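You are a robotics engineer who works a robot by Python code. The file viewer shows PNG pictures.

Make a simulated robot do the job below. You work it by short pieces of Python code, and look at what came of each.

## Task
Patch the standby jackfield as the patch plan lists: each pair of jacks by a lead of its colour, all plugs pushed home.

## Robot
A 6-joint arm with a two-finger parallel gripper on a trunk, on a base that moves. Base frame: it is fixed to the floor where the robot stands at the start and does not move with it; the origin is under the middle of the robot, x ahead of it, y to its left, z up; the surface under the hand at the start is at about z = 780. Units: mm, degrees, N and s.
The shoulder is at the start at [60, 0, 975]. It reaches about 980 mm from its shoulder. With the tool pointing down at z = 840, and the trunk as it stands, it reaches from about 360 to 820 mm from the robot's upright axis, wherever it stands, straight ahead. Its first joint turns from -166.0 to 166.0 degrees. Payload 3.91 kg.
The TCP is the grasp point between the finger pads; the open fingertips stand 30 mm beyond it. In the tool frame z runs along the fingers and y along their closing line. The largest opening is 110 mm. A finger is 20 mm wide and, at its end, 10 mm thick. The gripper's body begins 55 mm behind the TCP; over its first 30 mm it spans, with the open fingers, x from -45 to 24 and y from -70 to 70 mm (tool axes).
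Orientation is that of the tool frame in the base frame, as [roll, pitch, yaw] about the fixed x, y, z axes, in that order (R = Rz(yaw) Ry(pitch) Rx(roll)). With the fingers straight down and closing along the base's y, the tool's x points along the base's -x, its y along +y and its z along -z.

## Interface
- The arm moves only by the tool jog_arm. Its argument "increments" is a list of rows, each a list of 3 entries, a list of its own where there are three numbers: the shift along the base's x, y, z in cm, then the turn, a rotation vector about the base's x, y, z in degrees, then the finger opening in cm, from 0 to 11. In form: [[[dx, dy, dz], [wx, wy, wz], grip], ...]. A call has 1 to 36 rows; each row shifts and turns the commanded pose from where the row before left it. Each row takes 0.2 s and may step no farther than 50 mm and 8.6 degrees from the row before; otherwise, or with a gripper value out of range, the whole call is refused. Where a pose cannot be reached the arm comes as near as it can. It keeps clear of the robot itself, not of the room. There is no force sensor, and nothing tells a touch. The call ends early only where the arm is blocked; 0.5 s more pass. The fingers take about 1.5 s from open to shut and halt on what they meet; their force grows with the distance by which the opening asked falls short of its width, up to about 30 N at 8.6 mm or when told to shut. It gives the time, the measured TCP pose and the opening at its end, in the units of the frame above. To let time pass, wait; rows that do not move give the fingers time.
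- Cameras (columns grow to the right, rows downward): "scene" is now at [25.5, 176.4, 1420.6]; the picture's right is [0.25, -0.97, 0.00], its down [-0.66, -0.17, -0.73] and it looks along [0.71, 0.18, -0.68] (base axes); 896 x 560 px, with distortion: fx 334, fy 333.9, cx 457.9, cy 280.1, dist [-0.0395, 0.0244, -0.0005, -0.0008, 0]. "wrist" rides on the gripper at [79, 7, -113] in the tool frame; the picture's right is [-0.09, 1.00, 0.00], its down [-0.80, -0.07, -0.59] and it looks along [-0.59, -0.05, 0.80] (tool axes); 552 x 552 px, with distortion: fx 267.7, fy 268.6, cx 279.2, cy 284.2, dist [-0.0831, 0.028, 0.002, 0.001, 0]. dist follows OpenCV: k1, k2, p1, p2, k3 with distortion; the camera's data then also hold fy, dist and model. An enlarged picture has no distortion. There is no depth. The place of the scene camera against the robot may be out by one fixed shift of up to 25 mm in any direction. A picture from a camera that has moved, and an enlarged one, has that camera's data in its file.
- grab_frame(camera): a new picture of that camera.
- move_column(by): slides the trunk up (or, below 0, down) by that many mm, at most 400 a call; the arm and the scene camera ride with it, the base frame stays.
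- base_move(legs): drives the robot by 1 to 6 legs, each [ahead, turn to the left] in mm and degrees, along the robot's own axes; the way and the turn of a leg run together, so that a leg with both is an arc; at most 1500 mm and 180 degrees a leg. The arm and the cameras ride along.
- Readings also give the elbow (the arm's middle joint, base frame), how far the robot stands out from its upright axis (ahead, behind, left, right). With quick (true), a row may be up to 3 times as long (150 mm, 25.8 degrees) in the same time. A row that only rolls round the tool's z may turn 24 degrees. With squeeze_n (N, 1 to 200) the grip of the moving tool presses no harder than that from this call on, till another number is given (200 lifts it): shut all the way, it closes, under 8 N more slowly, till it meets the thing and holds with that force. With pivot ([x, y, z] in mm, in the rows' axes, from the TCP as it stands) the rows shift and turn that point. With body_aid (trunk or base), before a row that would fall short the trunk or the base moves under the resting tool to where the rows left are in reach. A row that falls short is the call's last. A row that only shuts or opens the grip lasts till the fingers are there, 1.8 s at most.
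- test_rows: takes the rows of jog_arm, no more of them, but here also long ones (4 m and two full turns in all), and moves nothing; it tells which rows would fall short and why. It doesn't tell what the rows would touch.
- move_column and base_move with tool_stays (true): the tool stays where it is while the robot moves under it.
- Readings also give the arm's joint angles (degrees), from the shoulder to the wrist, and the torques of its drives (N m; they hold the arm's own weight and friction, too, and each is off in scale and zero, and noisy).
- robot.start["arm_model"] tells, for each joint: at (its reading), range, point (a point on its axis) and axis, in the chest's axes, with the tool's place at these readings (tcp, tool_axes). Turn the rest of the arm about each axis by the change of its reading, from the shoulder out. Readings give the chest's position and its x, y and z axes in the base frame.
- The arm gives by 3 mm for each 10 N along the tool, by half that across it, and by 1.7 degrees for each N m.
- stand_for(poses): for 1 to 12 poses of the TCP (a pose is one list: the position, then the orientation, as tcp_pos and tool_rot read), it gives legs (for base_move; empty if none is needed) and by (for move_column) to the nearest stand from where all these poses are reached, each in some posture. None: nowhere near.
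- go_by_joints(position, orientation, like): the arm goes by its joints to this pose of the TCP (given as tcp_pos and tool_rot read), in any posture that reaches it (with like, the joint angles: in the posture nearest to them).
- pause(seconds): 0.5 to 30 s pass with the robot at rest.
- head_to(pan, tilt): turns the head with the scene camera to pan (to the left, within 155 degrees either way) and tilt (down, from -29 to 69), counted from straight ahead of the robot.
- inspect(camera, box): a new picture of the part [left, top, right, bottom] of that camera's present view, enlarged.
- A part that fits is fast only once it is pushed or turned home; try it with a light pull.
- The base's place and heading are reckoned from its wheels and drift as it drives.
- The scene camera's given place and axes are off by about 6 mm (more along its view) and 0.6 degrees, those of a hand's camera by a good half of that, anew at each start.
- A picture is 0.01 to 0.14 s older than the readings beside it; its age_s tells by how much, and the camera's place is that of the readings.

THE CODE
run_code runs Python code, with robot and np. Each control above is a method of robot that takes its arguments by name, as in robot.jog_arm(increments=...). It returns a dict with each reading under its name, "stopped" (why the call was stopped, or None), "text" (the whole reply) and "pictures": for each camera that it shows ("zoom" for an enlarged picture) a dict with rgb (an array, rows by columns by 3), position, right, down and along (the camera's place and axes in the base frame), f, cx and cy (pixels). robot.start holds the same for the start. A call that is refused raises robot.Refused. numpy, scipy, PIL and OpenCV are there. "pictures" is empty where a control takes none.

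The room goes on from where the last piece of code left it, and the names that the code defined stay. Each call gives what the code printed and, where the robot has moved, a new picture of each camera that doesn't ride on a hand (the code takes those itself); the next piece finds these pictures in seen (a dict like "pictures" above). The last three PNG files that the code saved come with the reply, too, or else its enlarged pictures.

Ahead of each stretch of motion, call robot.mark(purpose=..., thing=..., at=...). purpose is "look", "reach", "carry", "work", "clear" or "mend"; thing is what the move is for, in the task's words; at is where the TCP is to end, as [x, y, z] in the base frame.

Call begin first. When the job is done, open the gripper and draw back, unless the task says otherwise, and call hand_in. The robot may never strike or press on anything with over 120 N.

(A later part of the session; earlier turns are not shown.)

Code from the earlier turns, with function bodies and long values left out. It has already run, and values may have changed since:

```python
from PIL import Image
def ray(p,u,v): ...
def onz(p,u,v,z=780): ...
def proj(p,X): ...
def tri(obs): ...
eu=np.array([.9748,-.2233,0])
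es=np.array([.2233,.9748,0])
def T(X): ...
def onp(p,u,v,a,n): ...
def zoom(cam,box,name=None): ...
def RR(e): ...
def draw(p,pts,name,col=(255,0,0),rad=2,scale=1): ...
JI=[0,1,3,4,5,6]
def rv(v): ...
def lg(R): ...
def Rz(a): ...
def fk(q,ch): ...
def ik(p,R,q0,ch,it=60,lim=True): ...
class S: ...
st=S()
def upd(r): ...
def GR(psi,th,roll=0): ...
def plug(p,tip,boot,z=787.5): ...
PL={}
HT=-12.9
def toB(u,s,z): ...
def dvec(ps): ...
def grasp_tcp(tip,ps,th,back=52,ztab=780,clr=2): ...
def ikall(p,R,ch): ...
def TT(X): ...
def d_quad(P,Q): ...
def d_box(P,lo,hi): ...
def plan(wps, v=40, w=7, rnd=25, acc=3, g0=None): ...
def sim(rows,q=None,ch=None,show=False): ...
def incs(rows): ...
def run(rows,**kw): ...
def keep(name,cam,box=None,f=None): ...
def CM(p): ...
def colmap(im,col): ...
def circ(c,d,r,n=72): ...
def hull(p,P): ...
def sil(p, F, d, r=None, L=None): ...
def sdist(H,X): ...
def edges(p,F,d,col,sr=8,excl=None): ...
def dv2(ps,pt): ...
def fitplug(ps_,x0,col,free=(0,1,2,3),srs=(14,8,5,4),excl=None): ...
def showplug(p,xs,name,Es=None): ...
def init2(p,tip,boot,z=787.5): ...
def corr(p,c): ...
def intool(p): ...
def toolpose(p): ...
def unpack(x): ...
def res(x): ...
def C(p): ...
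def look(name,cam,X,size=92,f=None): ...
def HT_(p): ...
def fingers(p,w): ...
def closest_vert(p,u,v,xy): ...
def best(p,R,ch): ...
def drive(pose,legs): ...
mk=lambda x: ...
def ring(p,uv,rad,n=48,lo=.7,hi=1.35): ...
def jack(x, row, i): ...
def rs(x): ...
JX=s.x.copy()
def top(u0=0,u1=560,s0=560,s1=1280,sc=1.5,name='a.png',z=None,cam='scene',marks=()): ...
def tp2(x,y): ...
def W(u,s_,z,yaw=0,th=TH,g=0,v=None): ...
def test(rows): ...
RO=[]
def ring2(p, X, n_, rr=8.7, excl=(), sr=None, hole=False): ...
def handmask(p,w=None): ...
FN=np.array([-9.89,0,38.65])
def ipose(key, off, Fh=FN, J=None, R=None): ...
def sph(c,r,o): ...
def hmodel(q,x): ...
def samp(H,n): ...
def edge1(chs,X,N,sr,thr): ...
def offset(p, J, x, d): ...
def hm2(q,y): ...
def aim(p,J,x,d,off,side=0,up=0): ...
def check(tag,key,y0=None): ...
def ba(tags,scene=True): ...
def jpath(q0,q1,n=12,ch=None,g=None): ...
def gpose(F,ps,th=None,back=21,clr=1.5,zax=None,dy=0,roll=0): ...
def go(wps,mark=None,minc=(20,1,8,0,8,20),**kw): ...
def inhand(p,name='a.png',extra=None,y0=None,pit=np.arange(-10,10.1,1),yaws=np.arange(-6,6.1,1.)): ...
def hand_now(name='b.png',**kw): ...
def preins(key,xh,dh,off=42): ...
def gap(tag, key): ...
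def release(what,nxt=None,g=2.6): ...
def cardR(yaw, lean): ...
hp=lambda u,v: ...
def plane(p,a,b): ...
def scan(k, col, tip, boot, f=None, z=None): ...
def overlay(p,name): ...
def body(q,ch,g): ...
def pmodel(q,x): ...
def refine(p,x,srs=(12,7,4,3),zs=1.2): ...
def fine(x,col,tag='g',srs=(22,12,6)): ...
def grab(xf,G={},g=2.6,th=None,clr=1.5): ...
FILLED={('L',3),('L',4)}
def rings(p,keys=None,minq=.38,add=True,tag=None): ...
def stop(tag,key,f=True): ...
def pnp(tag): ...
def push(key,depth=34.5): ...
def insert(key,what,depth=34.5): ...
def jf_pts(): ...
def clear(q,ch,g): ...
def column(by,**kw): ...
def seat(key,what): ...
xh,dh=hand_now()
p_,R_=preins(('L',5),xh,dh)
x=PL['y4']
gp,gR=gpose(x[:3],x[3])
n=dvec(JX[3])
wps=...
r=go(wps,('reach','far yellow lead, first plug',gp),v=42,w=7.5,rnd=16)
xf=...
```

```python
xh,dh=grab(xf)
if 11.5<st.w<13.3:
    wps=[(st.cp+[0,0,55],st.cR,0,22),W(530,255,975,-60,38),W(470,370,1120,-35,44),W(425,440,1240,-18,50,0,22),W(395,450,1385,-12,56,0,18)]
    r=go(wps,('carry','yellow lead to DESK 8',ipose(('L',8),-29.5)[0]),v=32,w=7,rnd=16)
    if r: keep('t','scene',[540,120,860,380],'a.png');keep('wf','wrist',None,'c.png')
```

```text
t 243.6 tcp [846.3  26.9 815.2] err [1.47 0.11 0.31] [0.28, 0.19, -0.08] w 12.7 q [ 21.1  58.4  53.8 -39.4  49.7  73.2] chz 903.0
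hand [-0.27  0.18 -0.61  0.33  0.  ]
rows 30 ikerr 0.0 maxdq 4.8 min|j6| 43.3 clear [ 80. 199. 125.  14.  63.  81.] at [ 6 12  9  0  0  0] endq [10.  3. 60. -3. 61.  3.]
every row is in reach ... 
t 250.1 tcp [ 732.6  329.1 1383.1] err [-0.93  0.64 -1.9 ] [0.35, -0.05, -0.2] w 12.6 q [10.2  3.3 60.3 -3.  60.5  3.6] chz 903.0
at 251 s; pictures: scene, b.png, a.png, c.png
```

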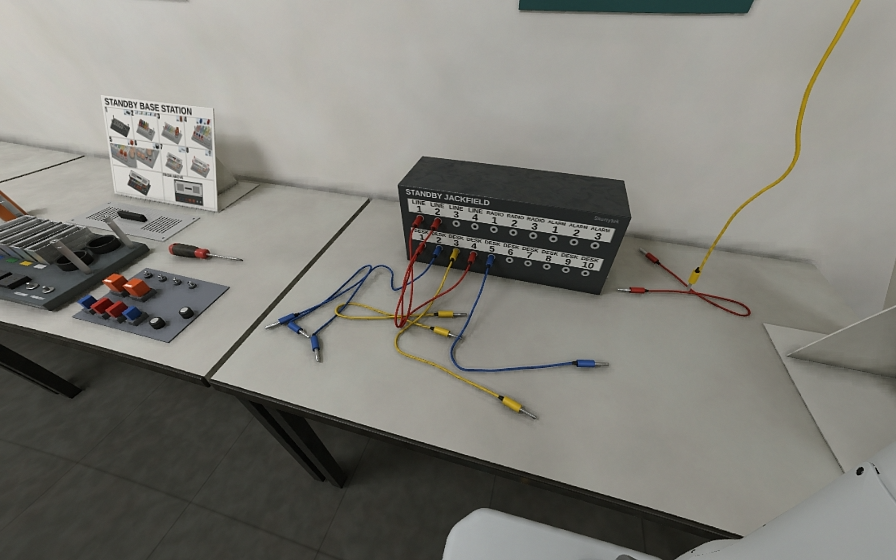

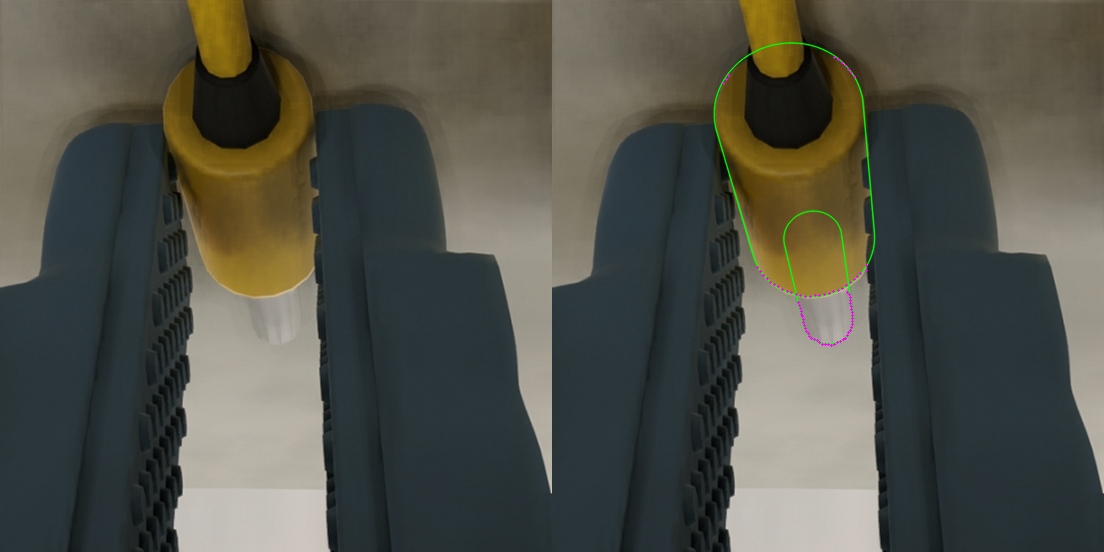

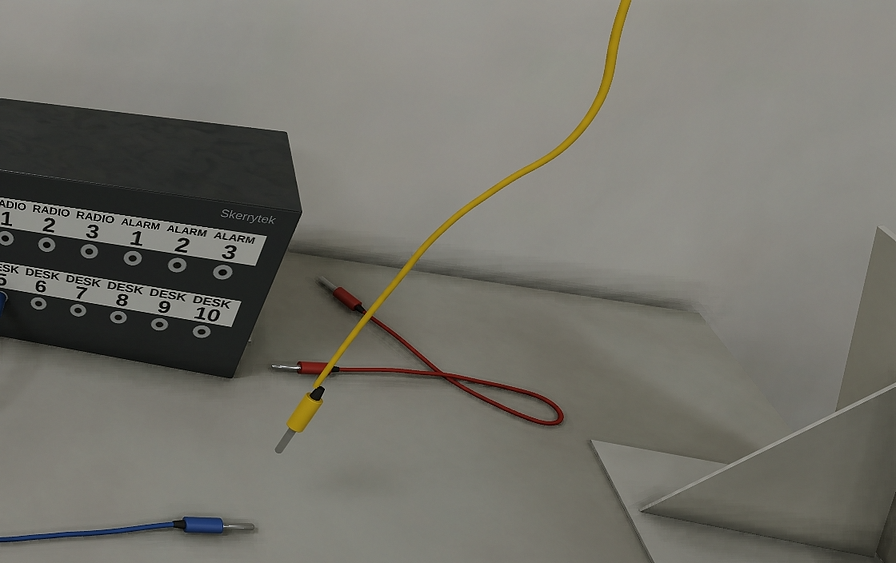

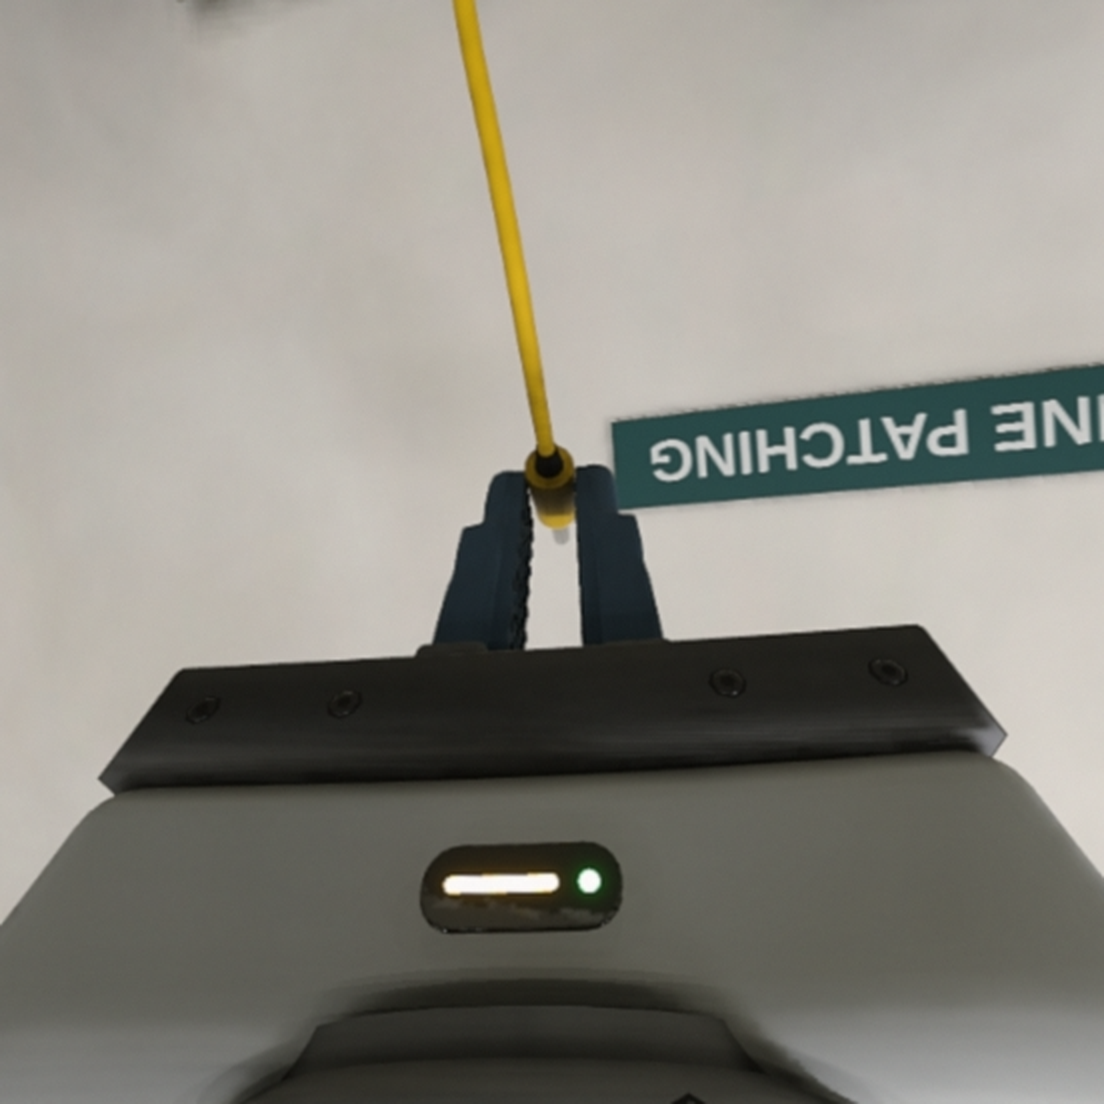

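```python
wps=[W(300,600,1400,0,42,0,24),W(200,820,1390,15,40,0,24),W(148,985,1350,20,42,0,16)]
r=go(wps,None,v=26,w=6,rnd=25,acc=6)
def swing(col,box,z,n=8):
    out=[]
    for i in range(n):
        f_=C(keep('t','scene'));m=colmap(f_['rgb'],col)>.13;mm=np.zeros_like(m);mm[box[1]:box[3],box[0]:box[2]]=1;v,u=np.nonzero(m&mm)
        if len(v): k=v>v.max()-6;out.append(T(onz(f_,u[k].mean(),v[k].mean(),z)))
    print(np.array(out)[:,:2].round(0).tolist())
if r: keep('t','scene',[230,230,560,440],'a.png')
```

```text
rows 33 ikerr 0.0 maxdq 3.9 min|j6| 60.5 clear [332. 372. 409. 541. 170. 280.] at [ 0  3  0 32 32  0] endq [-66.  13.  47. -30.  89.  40.]
every row is in reach ... 
t 260.1 tcp [ 611.   904.4 1348.1] err [-1.22 -0.73 -1.9 ] [0.28, 0.14, -0.03] w 12.6 q [-66.4  12.3  48.2 -29.6  88.4  40.4] chz 903.0
at 260 s; pictures: scene, a.png
```

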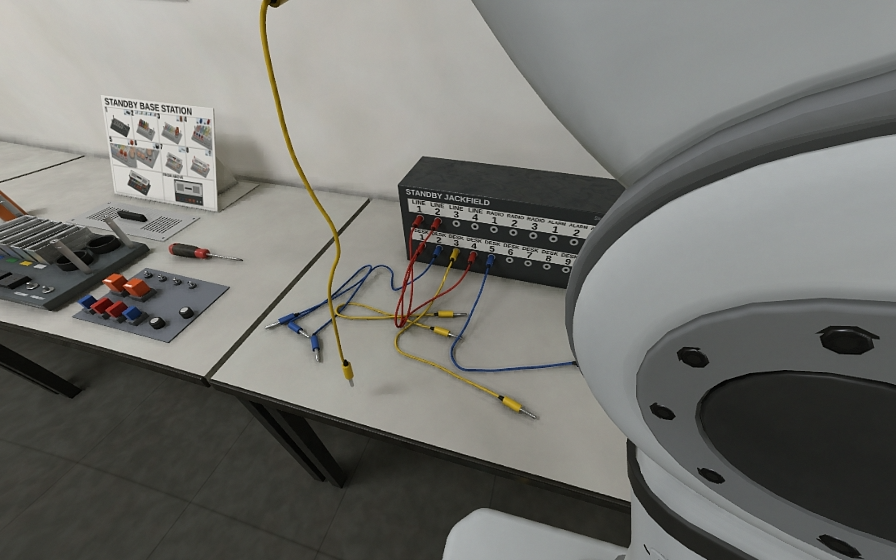

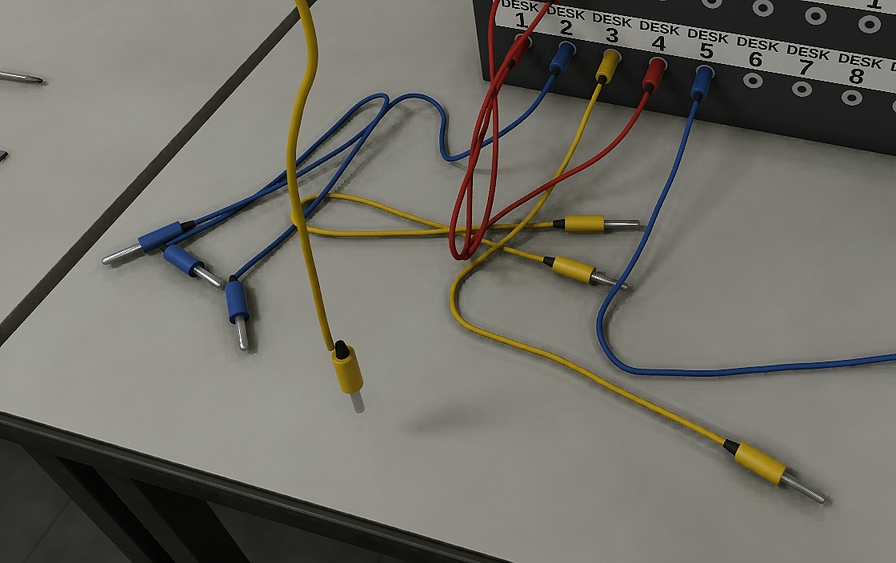

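```python
swing('y',(280,350,392,440),845,10);xh,dh=hand_now()
```

```text
[[101.0, 949.0], [86.0, 954.0], [72.0, 966.0], [66.0, 980.0], [71.0, 991.0], [83.0, 993.0], [98.0, 986.0], [109.0, 974.0], [113.0, 961.0], [103.0, 951.0]]
hand [-0.33  0.17 -0.44  0.35 -0.44]
at 264 s; pictures: b.png
```

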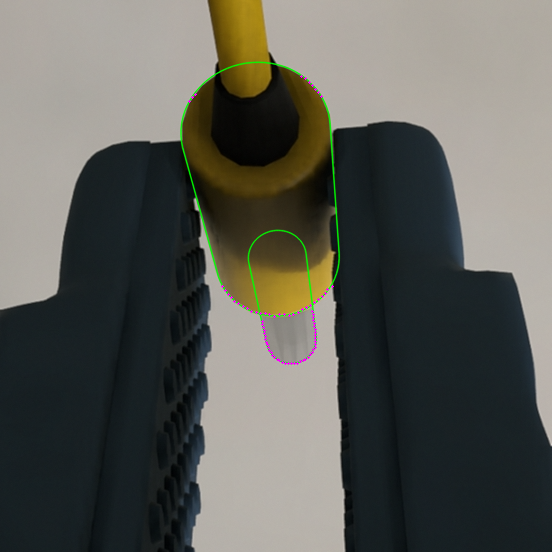

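```python
p_,R_=preins(('L',8),xh,dh)
wps=[W(152,983,1310,18,40,0,14),W(153,912,1240,12,34,0,24),W(168,820,1145,6,30,0,28),W(210,735,1045,2,32,0,28),(toB(282,692,945),R_,0,26),(p_+[0,0,16]-dvec(HT)*10,R_,0,22),(p_,R_,0,18)]
r=go(wps,None,v=32,rnd=12,acc=4)
if r: check('y8',('L',8));top(20,480,560,1180,sc=1.7,name='c.png');keep('wf','wrist',None,'b.png')
```

```text
rows 29 ikerr 0.0 maxdq 8.4 min|j6| 13.5 clear [337.  78. 102.  56. 104. 348.] at [14 28 28 28 28 28] endq [-21.  11. 130. -78.  13.  95.]
every row is in reach ... 
t 272.4 tcp [721.9 569.7 864.4] err [-0.84  0.21 -1.06] [0.23, 0.31, -0.11] w 12.6 q [-20.4  10.5 130.5 -77.2  13.2  94.2] chz 903.0
pnp [-0.5   1.22  0.84  0.17 -0.04  0.07] 0.35 3 hand [-0.73  0.24 -0.02  0.44 -0.41] tip off [-44.22  -0.08  -0.59] dir [ 0.05 -0.53]
at 272 s; pictures: scene, a.png, c.png, b.png
```

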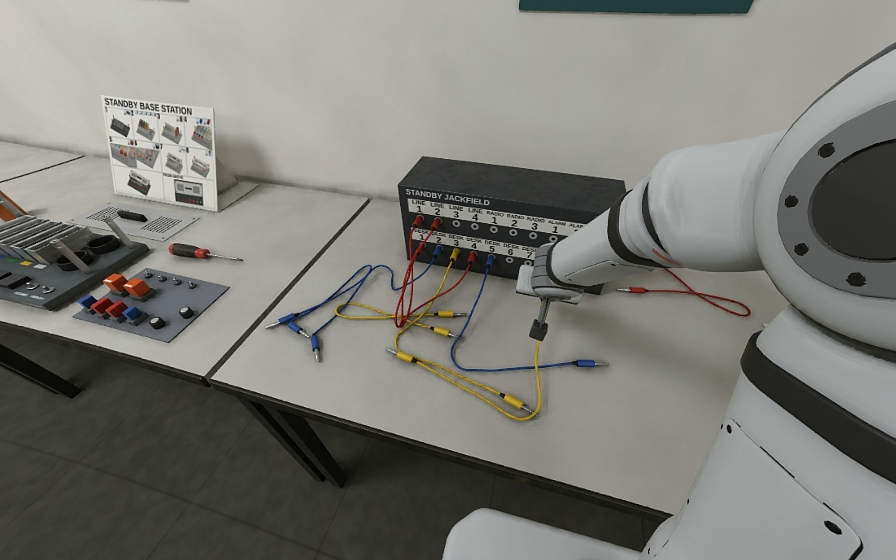

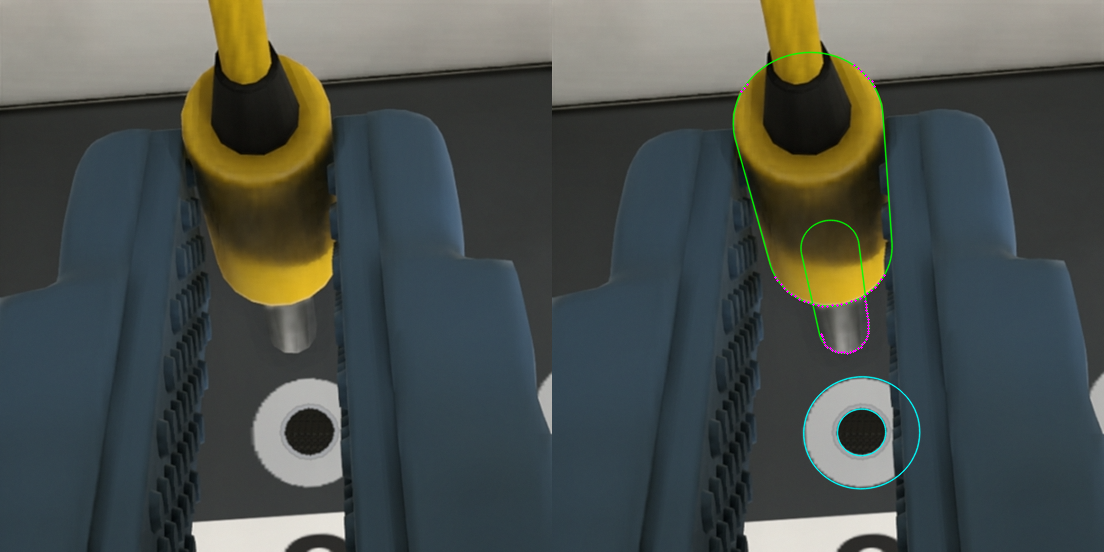

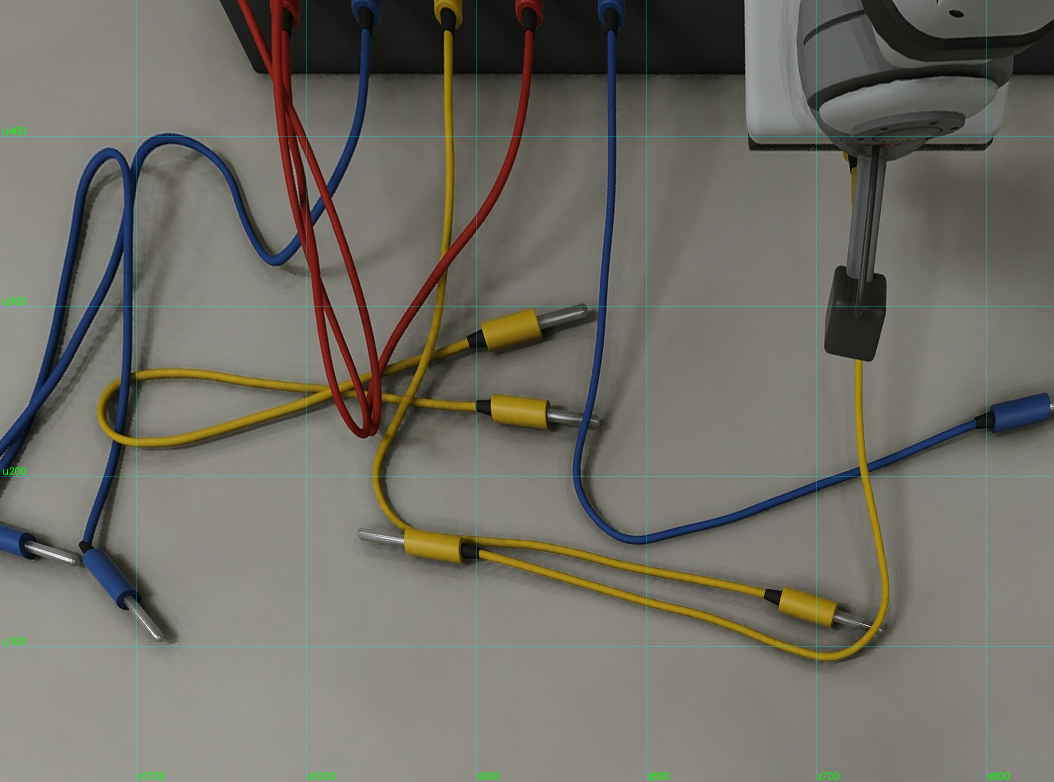

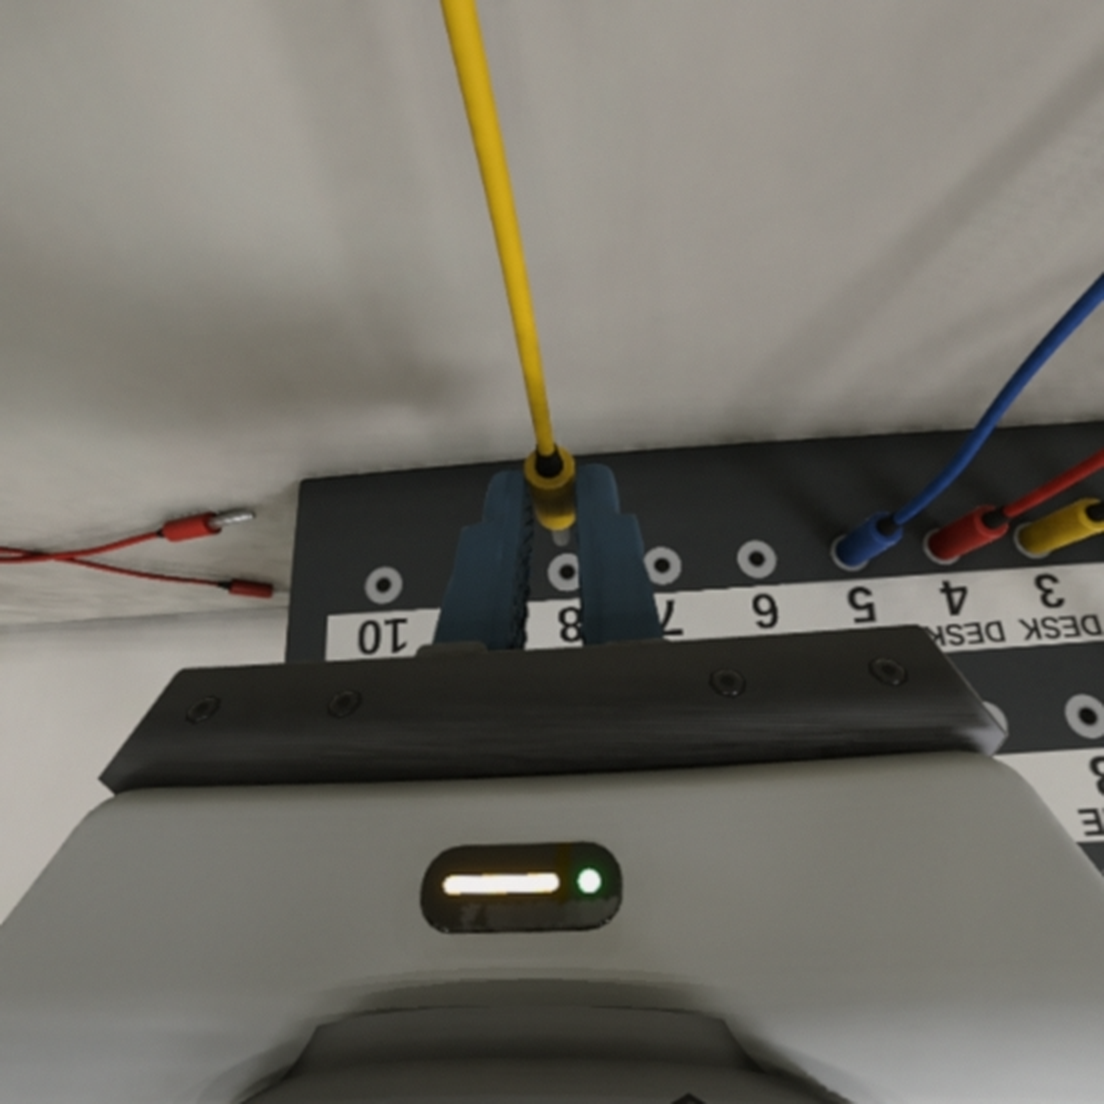

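```python
seat(('L',8),'yellow plug in DESK 8');top(20,720,360,1100,sc=1.5,name='c.png');keep('wf','wrist',None,'b.png');
```

```text
t 273.9 tcp [761.1 561.2 864.5] err [-1.1   0.76 -0.98] [0.01, 0.38, 0.06] w 12.6 q [-18.6  14.9 124.4 -72.7  12.8  87.9] chz 903.0
pnp [-0.74  0.17  1.64  0.1  -0.03  0.17] 0.56 3 hand [-0.82  0.23 -0.06  0.35 -0.37] tip off [-3.48  0.62 -0.55] dir [0.12 0.19]
stopped None lag 6.7 F 27.2 -0.2 -17.2 gap 1.65 4 w 12.6
STILL HOLDING
at 276 s; pictures: scene, a.png, c.png, b.png
```

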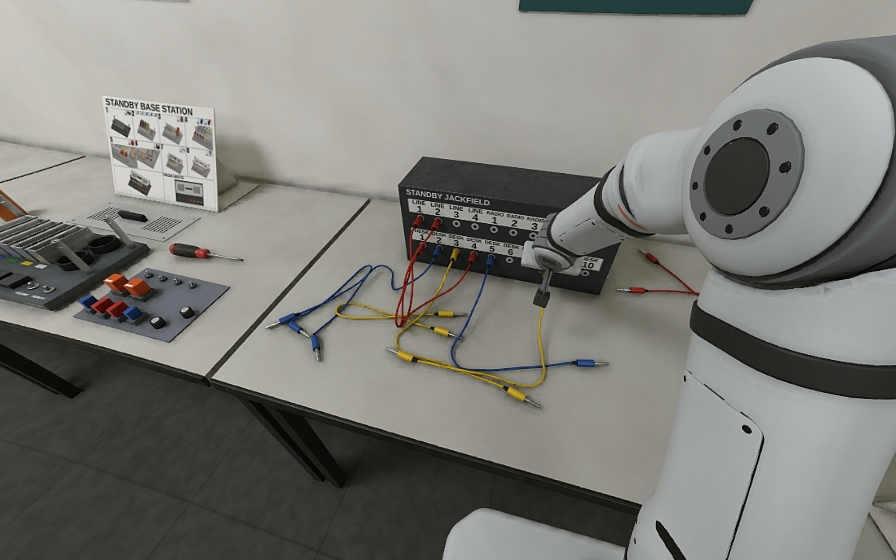

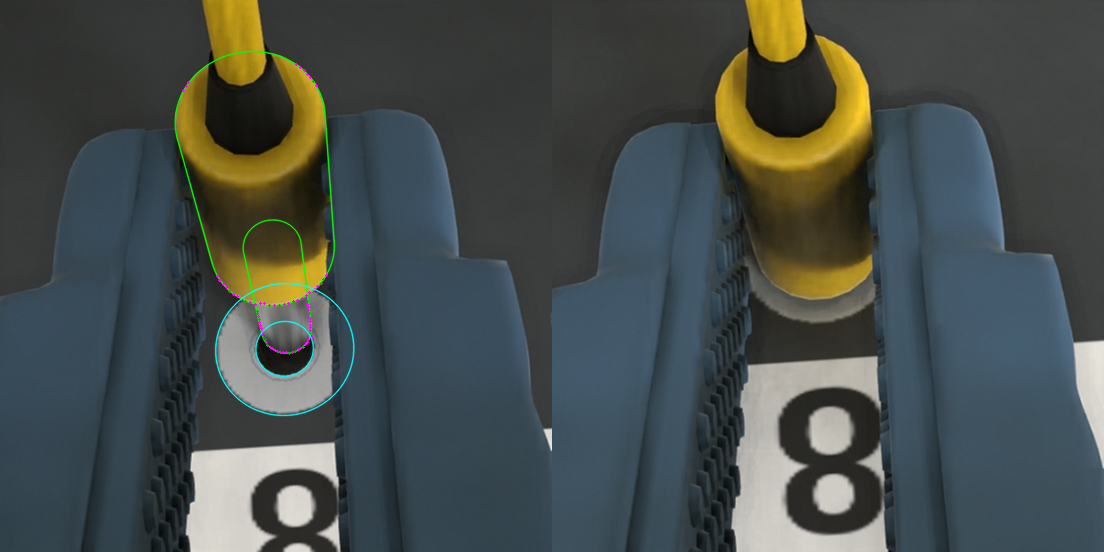

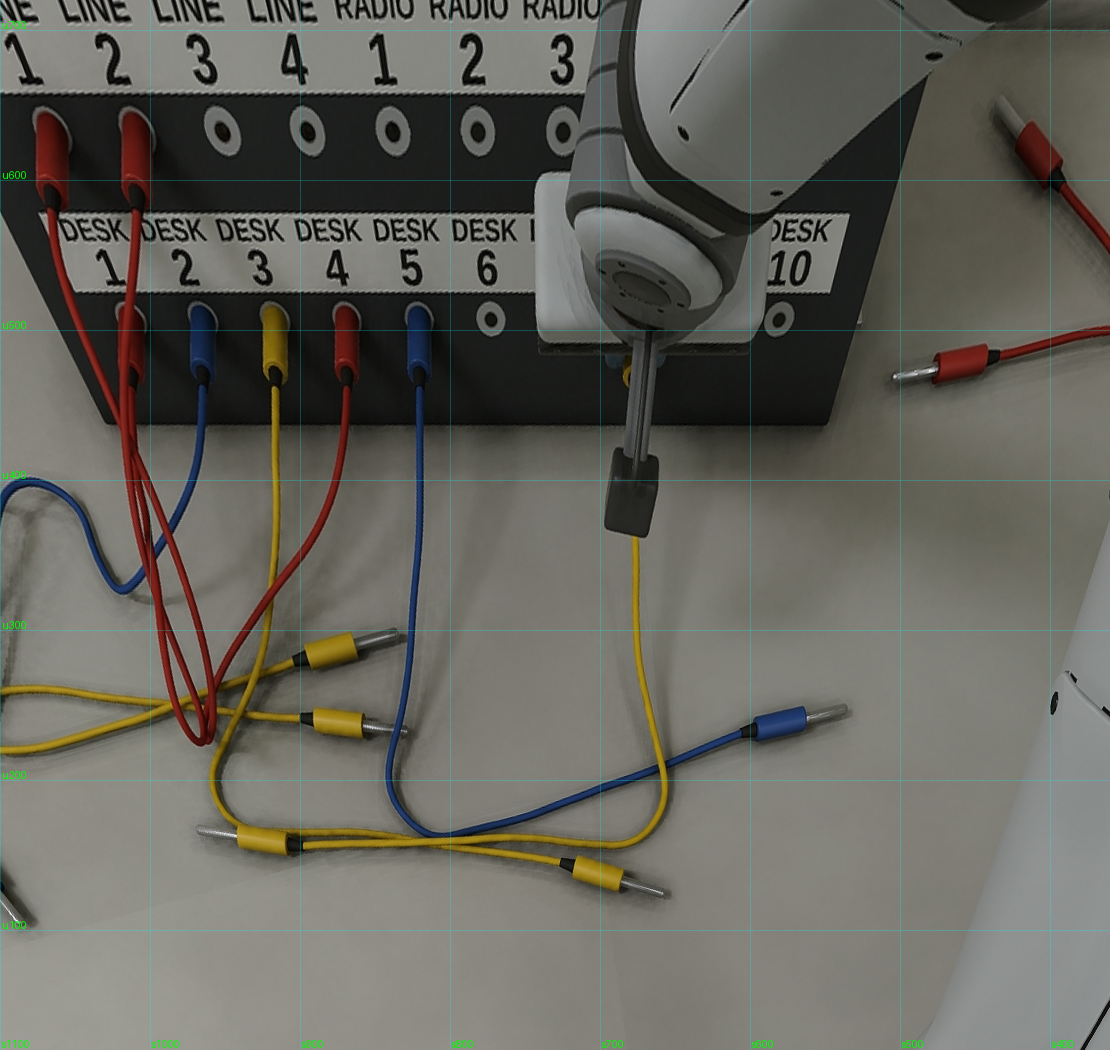

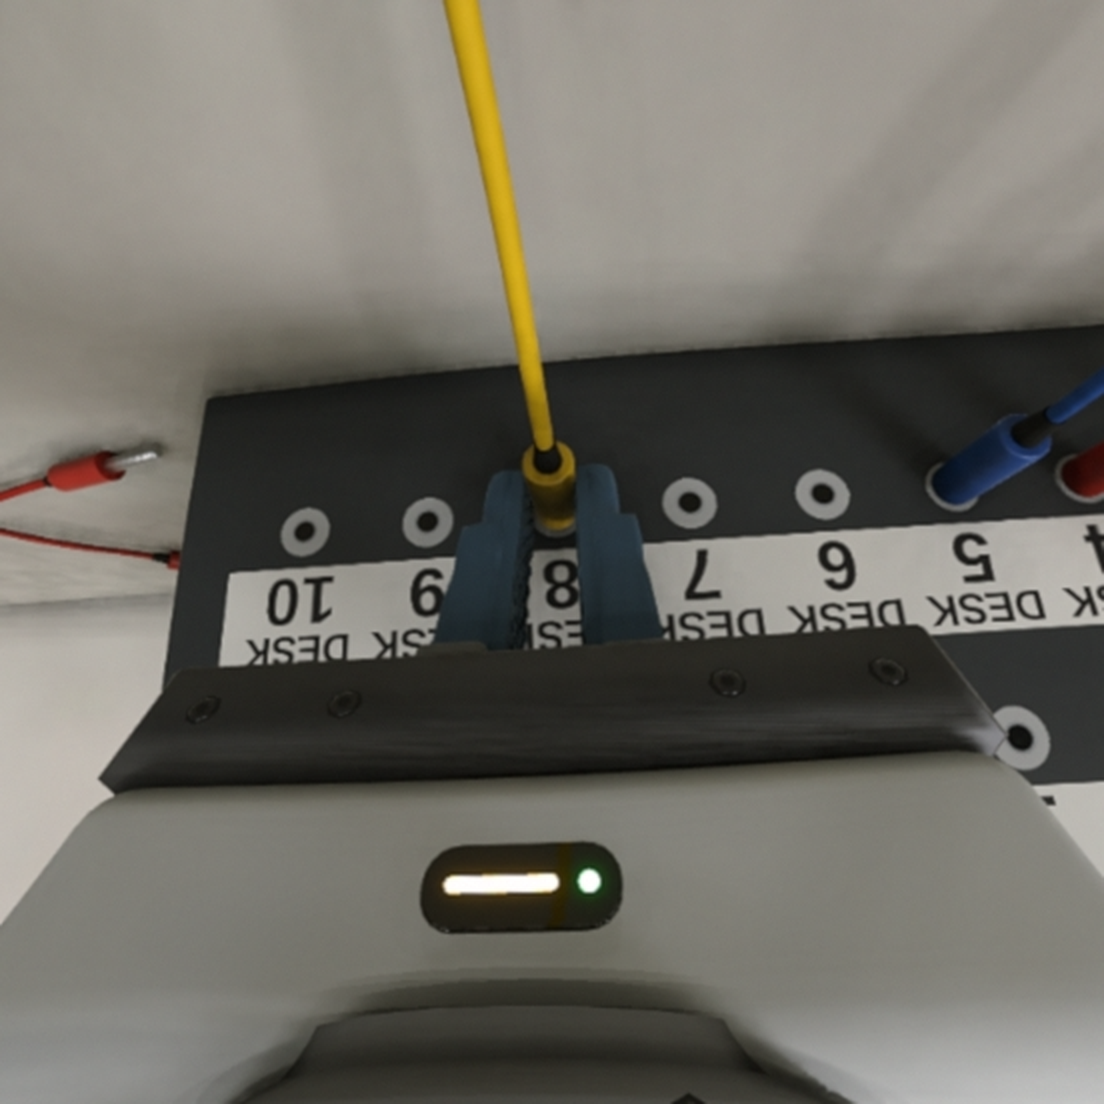

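```python
n=dvec(JX[3]);tq1=np.array(st.r['joint torques'])
rows=[(st.cp+[0,0,2]+n*.7,st.cR,0),(st.cp+[0,0,2]+n*1.5,st.cR,0)]
r=robot.jog_arm(increments=incs(rows));upd(r);st.cp,st.cR,st.g=rows[-1];print(np.array(r['joint torques'])-tq1)
g,nr=gap('gx8',('L',8));tp,tR=toolpose(st.ps[0]);st.lag=((st.cp-tp)@n+(st.cp-st.p)@n)/2;print(g,nr,st.lag);a=st.ps[0]['rgb']
st.cp=st.cp-[0,0,1.5]*np.array(0)
Image.fromarray(a).save('a.png')
```

```text
[ 1.54 -2.87  0.02 -1.05  0.05 -0.11 -0.08]
0.24199772329264502 4 8.195240511077866
at 276 s; pictures: scene, a.png
```

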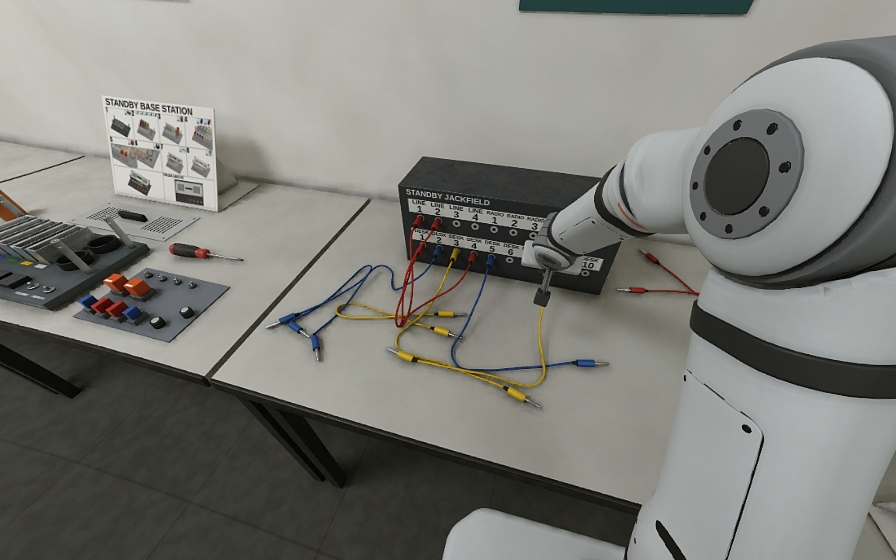

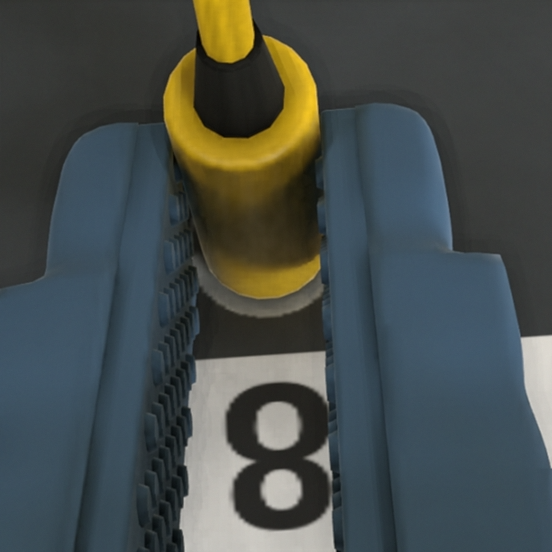

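```python
def push(key,depth=35):
    n=dvec(JX[3]);tq0=np.array(st.r['joint torques']);tag='p%s%d'%key+str(len(RO))
    p1,R2=aim(*st.m,-2)
    p2=aim(*st.m,-26,up=.3)[0];p3=aim(*st.m,-depth,up=1.3)[0]
    rows=plan([(p1,R2,0,5),(p2,R2,0),(p3,R2,0,5)],v=8,acc=1.5,rnd=1)
    r=robot.jog_arm(increments=incs(rows));upd(r);st.cp,st.cR,st.g=rows[-1]
    dt=(np.array(r['joint torques'])-tq0)[JI];pp,Rr,ps,ax=fk(st.q,st.ch);Jv=np.cross(ax,pp+Rr@FN-ps)/1000
    Fe=np.linalg.lstsq(Jv[[0,2,3,4]]*np.array([1,.5,2,2])[:,None],dt[[0,2,3,4]]*[1,.5,2,2],rcond=None)[0]
    g,nr=gap(tag,key);tp,tR=toolpose(st.ps[0]);st.lag=((st.cp-tp)@n+(st.cp-st.p)@n)/2
    print('stopped',r['stopped'],'lag',round(st.lag,1),'F',(Fe@n).round(1),(Fe@dvec(JX[3]+90)).round(1),Fe[2].round(1),'gap',round(g,2),nr,'w',st.w)
    Image.fromarray(np.hstack([np.array(Image.open('a.png'))[:,552:],st.ps[0]['rgb']])).save('a.png');FILLED.add(key);st.gap=g;return True
def release(what,nxt=None,g=2.6):
    n=dvec(JX[3]);b=float(np.clip(st.lag-1.8,3,8))
    robot.mark(purpose='clear',thing=what,at=(st.cp-n*40+[0,0,40]).tolist())
    pb_=st.cp-n*b+[0,0,-.6]
    rows=[((st.cp+pb_)/2,st.cR,0),(pb_,st.cR,0),(pb_,st.cR,g)]
    r=robot.jog_arm(increments=incs(rows));upd(r);st.cp,st.cR,st.g=rows[-1]
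release('yellow plug in DESK 8');print(gap('g8',('L',8)));Image.fromarray(st.ps[0]['rgb']).save('b.png')
x=scan('r4','r',(467,505),(481,435),'c.png');gp,gR=gpose(x[:3],x[3]);print(best(gp,gR,st.ch))
wps=[(st.cp+[0,0,24]-n*10,st.cR,2.6,18),W(350,650,945,10,30,2.7,28),W(365,500,955,55,28,2.8),(gp+[0,0,100]-es*18-eu*25,GR(x[3]-8,35),2.8),(gp+[0,0,30],gR,2.8,22)]
r=go(wps,('reach','far red lead, first plug',gp),v=38,w=7.5,rnd=14)
if r: xf=fine(x,'r')
```

```text
(np.float64(-0.09734570623071997), 4)
r4 [469.8 476.9 788.5] 101.5 m 0.22 108
[  20.22   52.17   66.61   32.28   83.91 -130.53]
rows 21 ikerr 0.0 maxdq 21.9 min|j6| 12.8 clear [ 98.   8.  33.  33.  83. 150.] at [16  0  0 20 20 20] endq [  20.   50.   65.   32.   87. -129.]
every row is in reach ... 
t 281.9 tcp [811.  307.8 841. ] err [-0.6   1.47 -2.07] [-0.3, 0.17, -0.35] w 27.3 q [  20.2   49.8   66.3   32.    85.9 -128.7] chz 903.9
plug [466.83 477.61 789.73] 101.5 pitch -0.7 shift [-2.72  1.38  1.23  0.   -0.68] track [-1.85  2.57 -0.56]
at 282 s; pictures: scene, b.png, c.png, a.png
```

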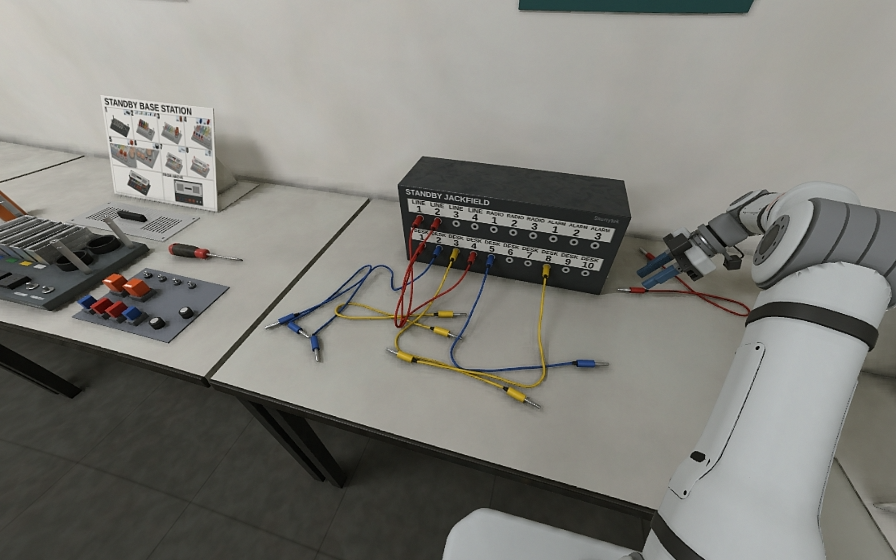

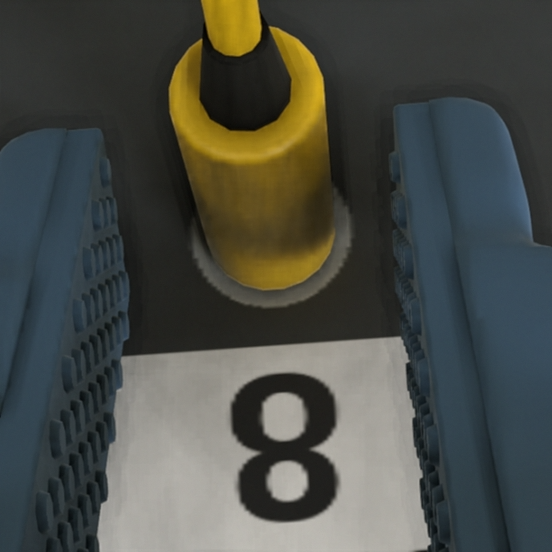

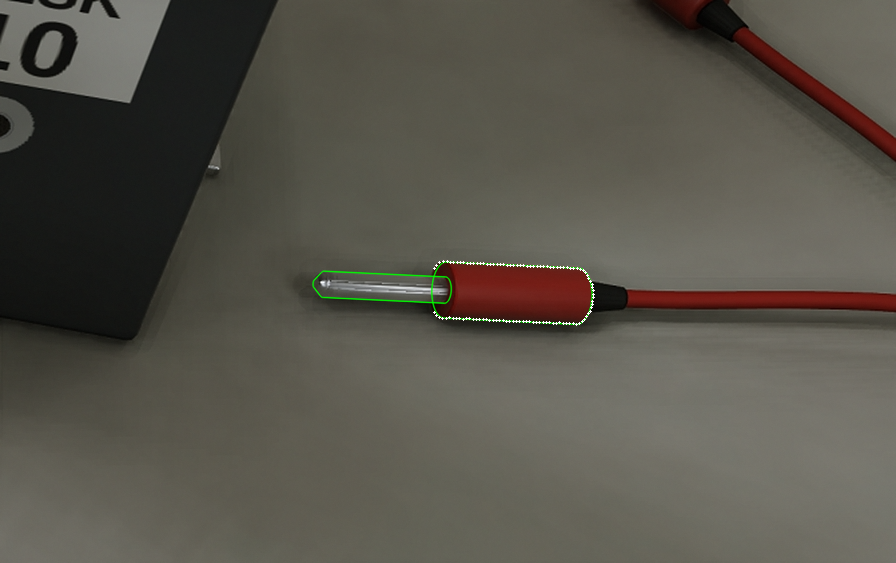

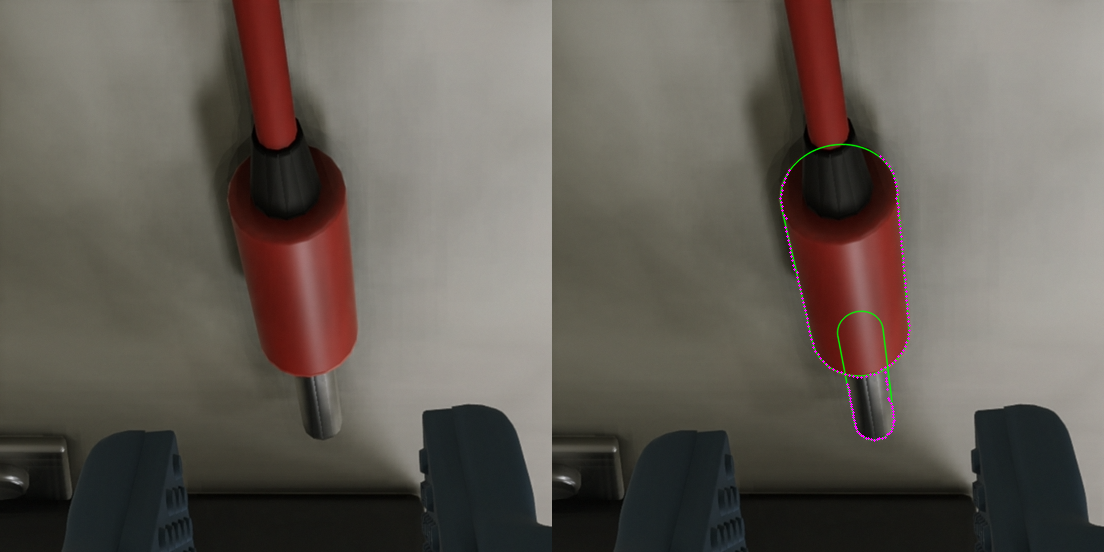

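```python
import inspect as _i
import types
names=[k for k,v in globals().items() if isinstance(v,types.FunctionType) and v.__module__=='__main__' or isinstance(v,types.FunctionType) and v.__globals__ is globals()]
print(names)
print(xf, T(xf[:3]), st.__dict__.keys())
```

```text
['ray', 'onz', 'proj', 'tri', 'T', 'C', 'onp', 'zoom', 'RR', 'draw', 'W', 'rv', 'lg', 'Rz', 'fk', 'ik', 'upd', 'GR', 'plug', 'toB', 'dvec', 'grasp_tcp', 'ikall', 'TT', 'd_quad', 'd_box', 'body', 'clear', 'plan', 'sim', 'incs', 'run', 'keep', 'CM', 'colmap', 'circ', 'hull', 'sil', 'sdist', 'edges', 'dv2', 'fitplug', 'showplug', 'init2', 'corr', 'intool', 'toolpose', 'unpack', 'res', 'gpose', 'look', 'HT_', 'fingers', 'closest_vert', 'best', 'drive', 'f', 'mk', 'ring', 'jack', 'rs', 'top', 'tp2', 'test', 'ring2', 'handmask', 'rings', 'pnp', 'ipose', 'stop', 'sph', 'hmodel', 'samp', 'edge1', 'inhand', 'offset', 'hm2', 'aim', 'check', 'ba', 'jpath', 'fine', 'go', 'grab', 'hand_now', 'preins', 'gap', 'insert', 'push', 'release', 'cardR', 'hp', 'plane', 'scan', 'overlay', 'pmodel', 'refine', 'jf_pts', '_clear0', 'column', 'seat', 'swing']
ray (p, u, v)
onz (p, u, v, z=780)
proj (p, X)
tri (obs)
T (X)
C (p)
onp (p, u, v, a, n)
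zoom (cam, box, name=None)
RR (e)
draw (p, pts, name, col=(255, 0, 0), rad=2, scale=1)
W (u, s_, z, yaw=0, th=38, g=0, v=None)
rv (v)
lg (R)
Rz (a)
fk (q, ch)
ik (p, R, q0, ch, it=60, lim=True)
upd (r)
GR (psi, th, roll=0)
plug (p, tip, boot, z=787.5)
toB (u, s, z)
dvec (ps)
grasp_tcp (tip, ps, th, back=52, ztab=780, clr=2)
ikall (p, R, ch)
TT (X)
d_quad (P, Q)
d_box (P, lo, hi)
body (q, ch, g)
clear (q, ch, g)
plan (wps, v=40, w=7, rnd=25, acc=3, g0=None)
sim (rows, q=None, ch=None, show=False)
incs (rows)
run (rows, **kw)
keep (name, cam, box=None, f=None)
CM (p)
colmap (im, col)
circ (c, d, r, n=72)
hull (p, P)
sil (p, F, d, r=None, L=None)
sdist (H, X)
edges (p, F, d, col, sr=8, excl=None)
dv2 (ps, pt)
fitplug (ps_, x0, col, free=(0, 1, 2, 3), srs=(14, 8, 5, 4), excl=None)
showplug (p, xs, name, Es=None)
init2 (p, tip, boot, z=787.5)
corr (p, c)
intool (p)
toolpose (p)
unpack (x)
res (x)
gpose (F, ps, th=None, back=21, clr=1.5, zax=None, dy=0, roll=0)
look (name, cam, X, size=92, f=None)
HT_ (p)
fingers (p, w)
closest_vert (p, u, v, xy)
best (p, R, ch)
drive (pose, legs)
f (k)
mk (x)
ring (p, uv, rad, n=48, lo=0.7, hi=1.35)
jack (x, row, i)
rs (x)
top (u0=0, u1=560, s0=560, s1=1280, sc=1.5, name='a.png', z=None, cam='scene', marks=())
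tp2 (x, y)
test (rows)
ring2 (p, X, n_, rr=8.7, excl=(), sr=None, hole=False)
handmask (p, w=None)
rings (p, keys=None, minq=0.38, add=True, tag=None)
pnp (tag)
ipose (key, off, Fh=array([-9.89,  0.  , 38.65]), J=None, R=None)
stop (tag, key, f=True)
sph (c, r, o)
hmodel (q, x)
samp (H, n)
edge1 (chs, X, N, sr, thr)
inhand (p, name='a.png', extra=None, y0=None, pit=array([-10.,  -9.,  -8.,  -7.,  -6.,  -5.,  -4.,  -3.,  -2.,  -1.,   0.,   1.,   2.,   3.,   4.,   5.,   6.,   7.,   8.,   9.,  10.]), yaws=array([-6., -5., -4., -3., -2., -1.,  0.,  1.,  2.,  3.,  4.,  5.,  6.]))
offset (p, J, x, d)
hm2 (q, y)
aim (p, J, x, d, off, side=0, up=0)
check (tag, key, y0=None)
ba (tags, scene=True)
jpath (q0, q1, n=12, ch=None, g=None)
fine (x, col, tag='g', srs=(22, 12, 6))
grab (xf, G={}, g=2.6, th=None, clr=1.5)
hand_now (name='b.png', **kw)
preins (key, xh, dh, off=42)
gap (tag, key)
insert (key, what, depth=35.0)
push (key, depth=35)
release (what, nxt=None, g=2.6)
cardR (yaw, lean)
hp (u, v)
plane (p, a, b)
scan (k, col, tip, boot, f=None, z=None)
overlay (p, name)
pmodel (q, x)
refine (p, x, srs=(12, 7, 4, 3), zs=1.2)
jf_pts ()
_clear0 (q, ch, g)
column (by, **kw)
seat (key, what)
swing (col, box, z, n=8)
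[809.66 339.29 789.73  88.58  -0.68] [466.83 477.61 789.73] dict_keys(['r', 'p', 'R', 'q', 'w', 'ch', 'base', 'cp', 'cR', 'g', 'top', 'y', 'm', 'ps', 'err', 'lag', 'gap'])
at 282 s; pictures: none, as the robot has not moved
```

```python
top(-20,760,60,1280,sc=1.0,name='a.png')
keep('w0','wrist',f='b.png')
keep('s0','scene',f='c.png')
print(st.p,T(st.p),st.q,st.ch)
```

```text
[811.  307.8 841. ] [475.17 447.21 841.  ] [  20.2   49.8   66.3   32.    85.9 -128.7] (array([170.8, 551.9, 903.9]), array([[ 0.98,  0.2 ,  0.  ],
       [-0.2 ,  0.98, -0.  ],
       [-0.  ,  0.  ,  1.  ]]))
at 282 s; pictures: a.png, b.png, c.png
```

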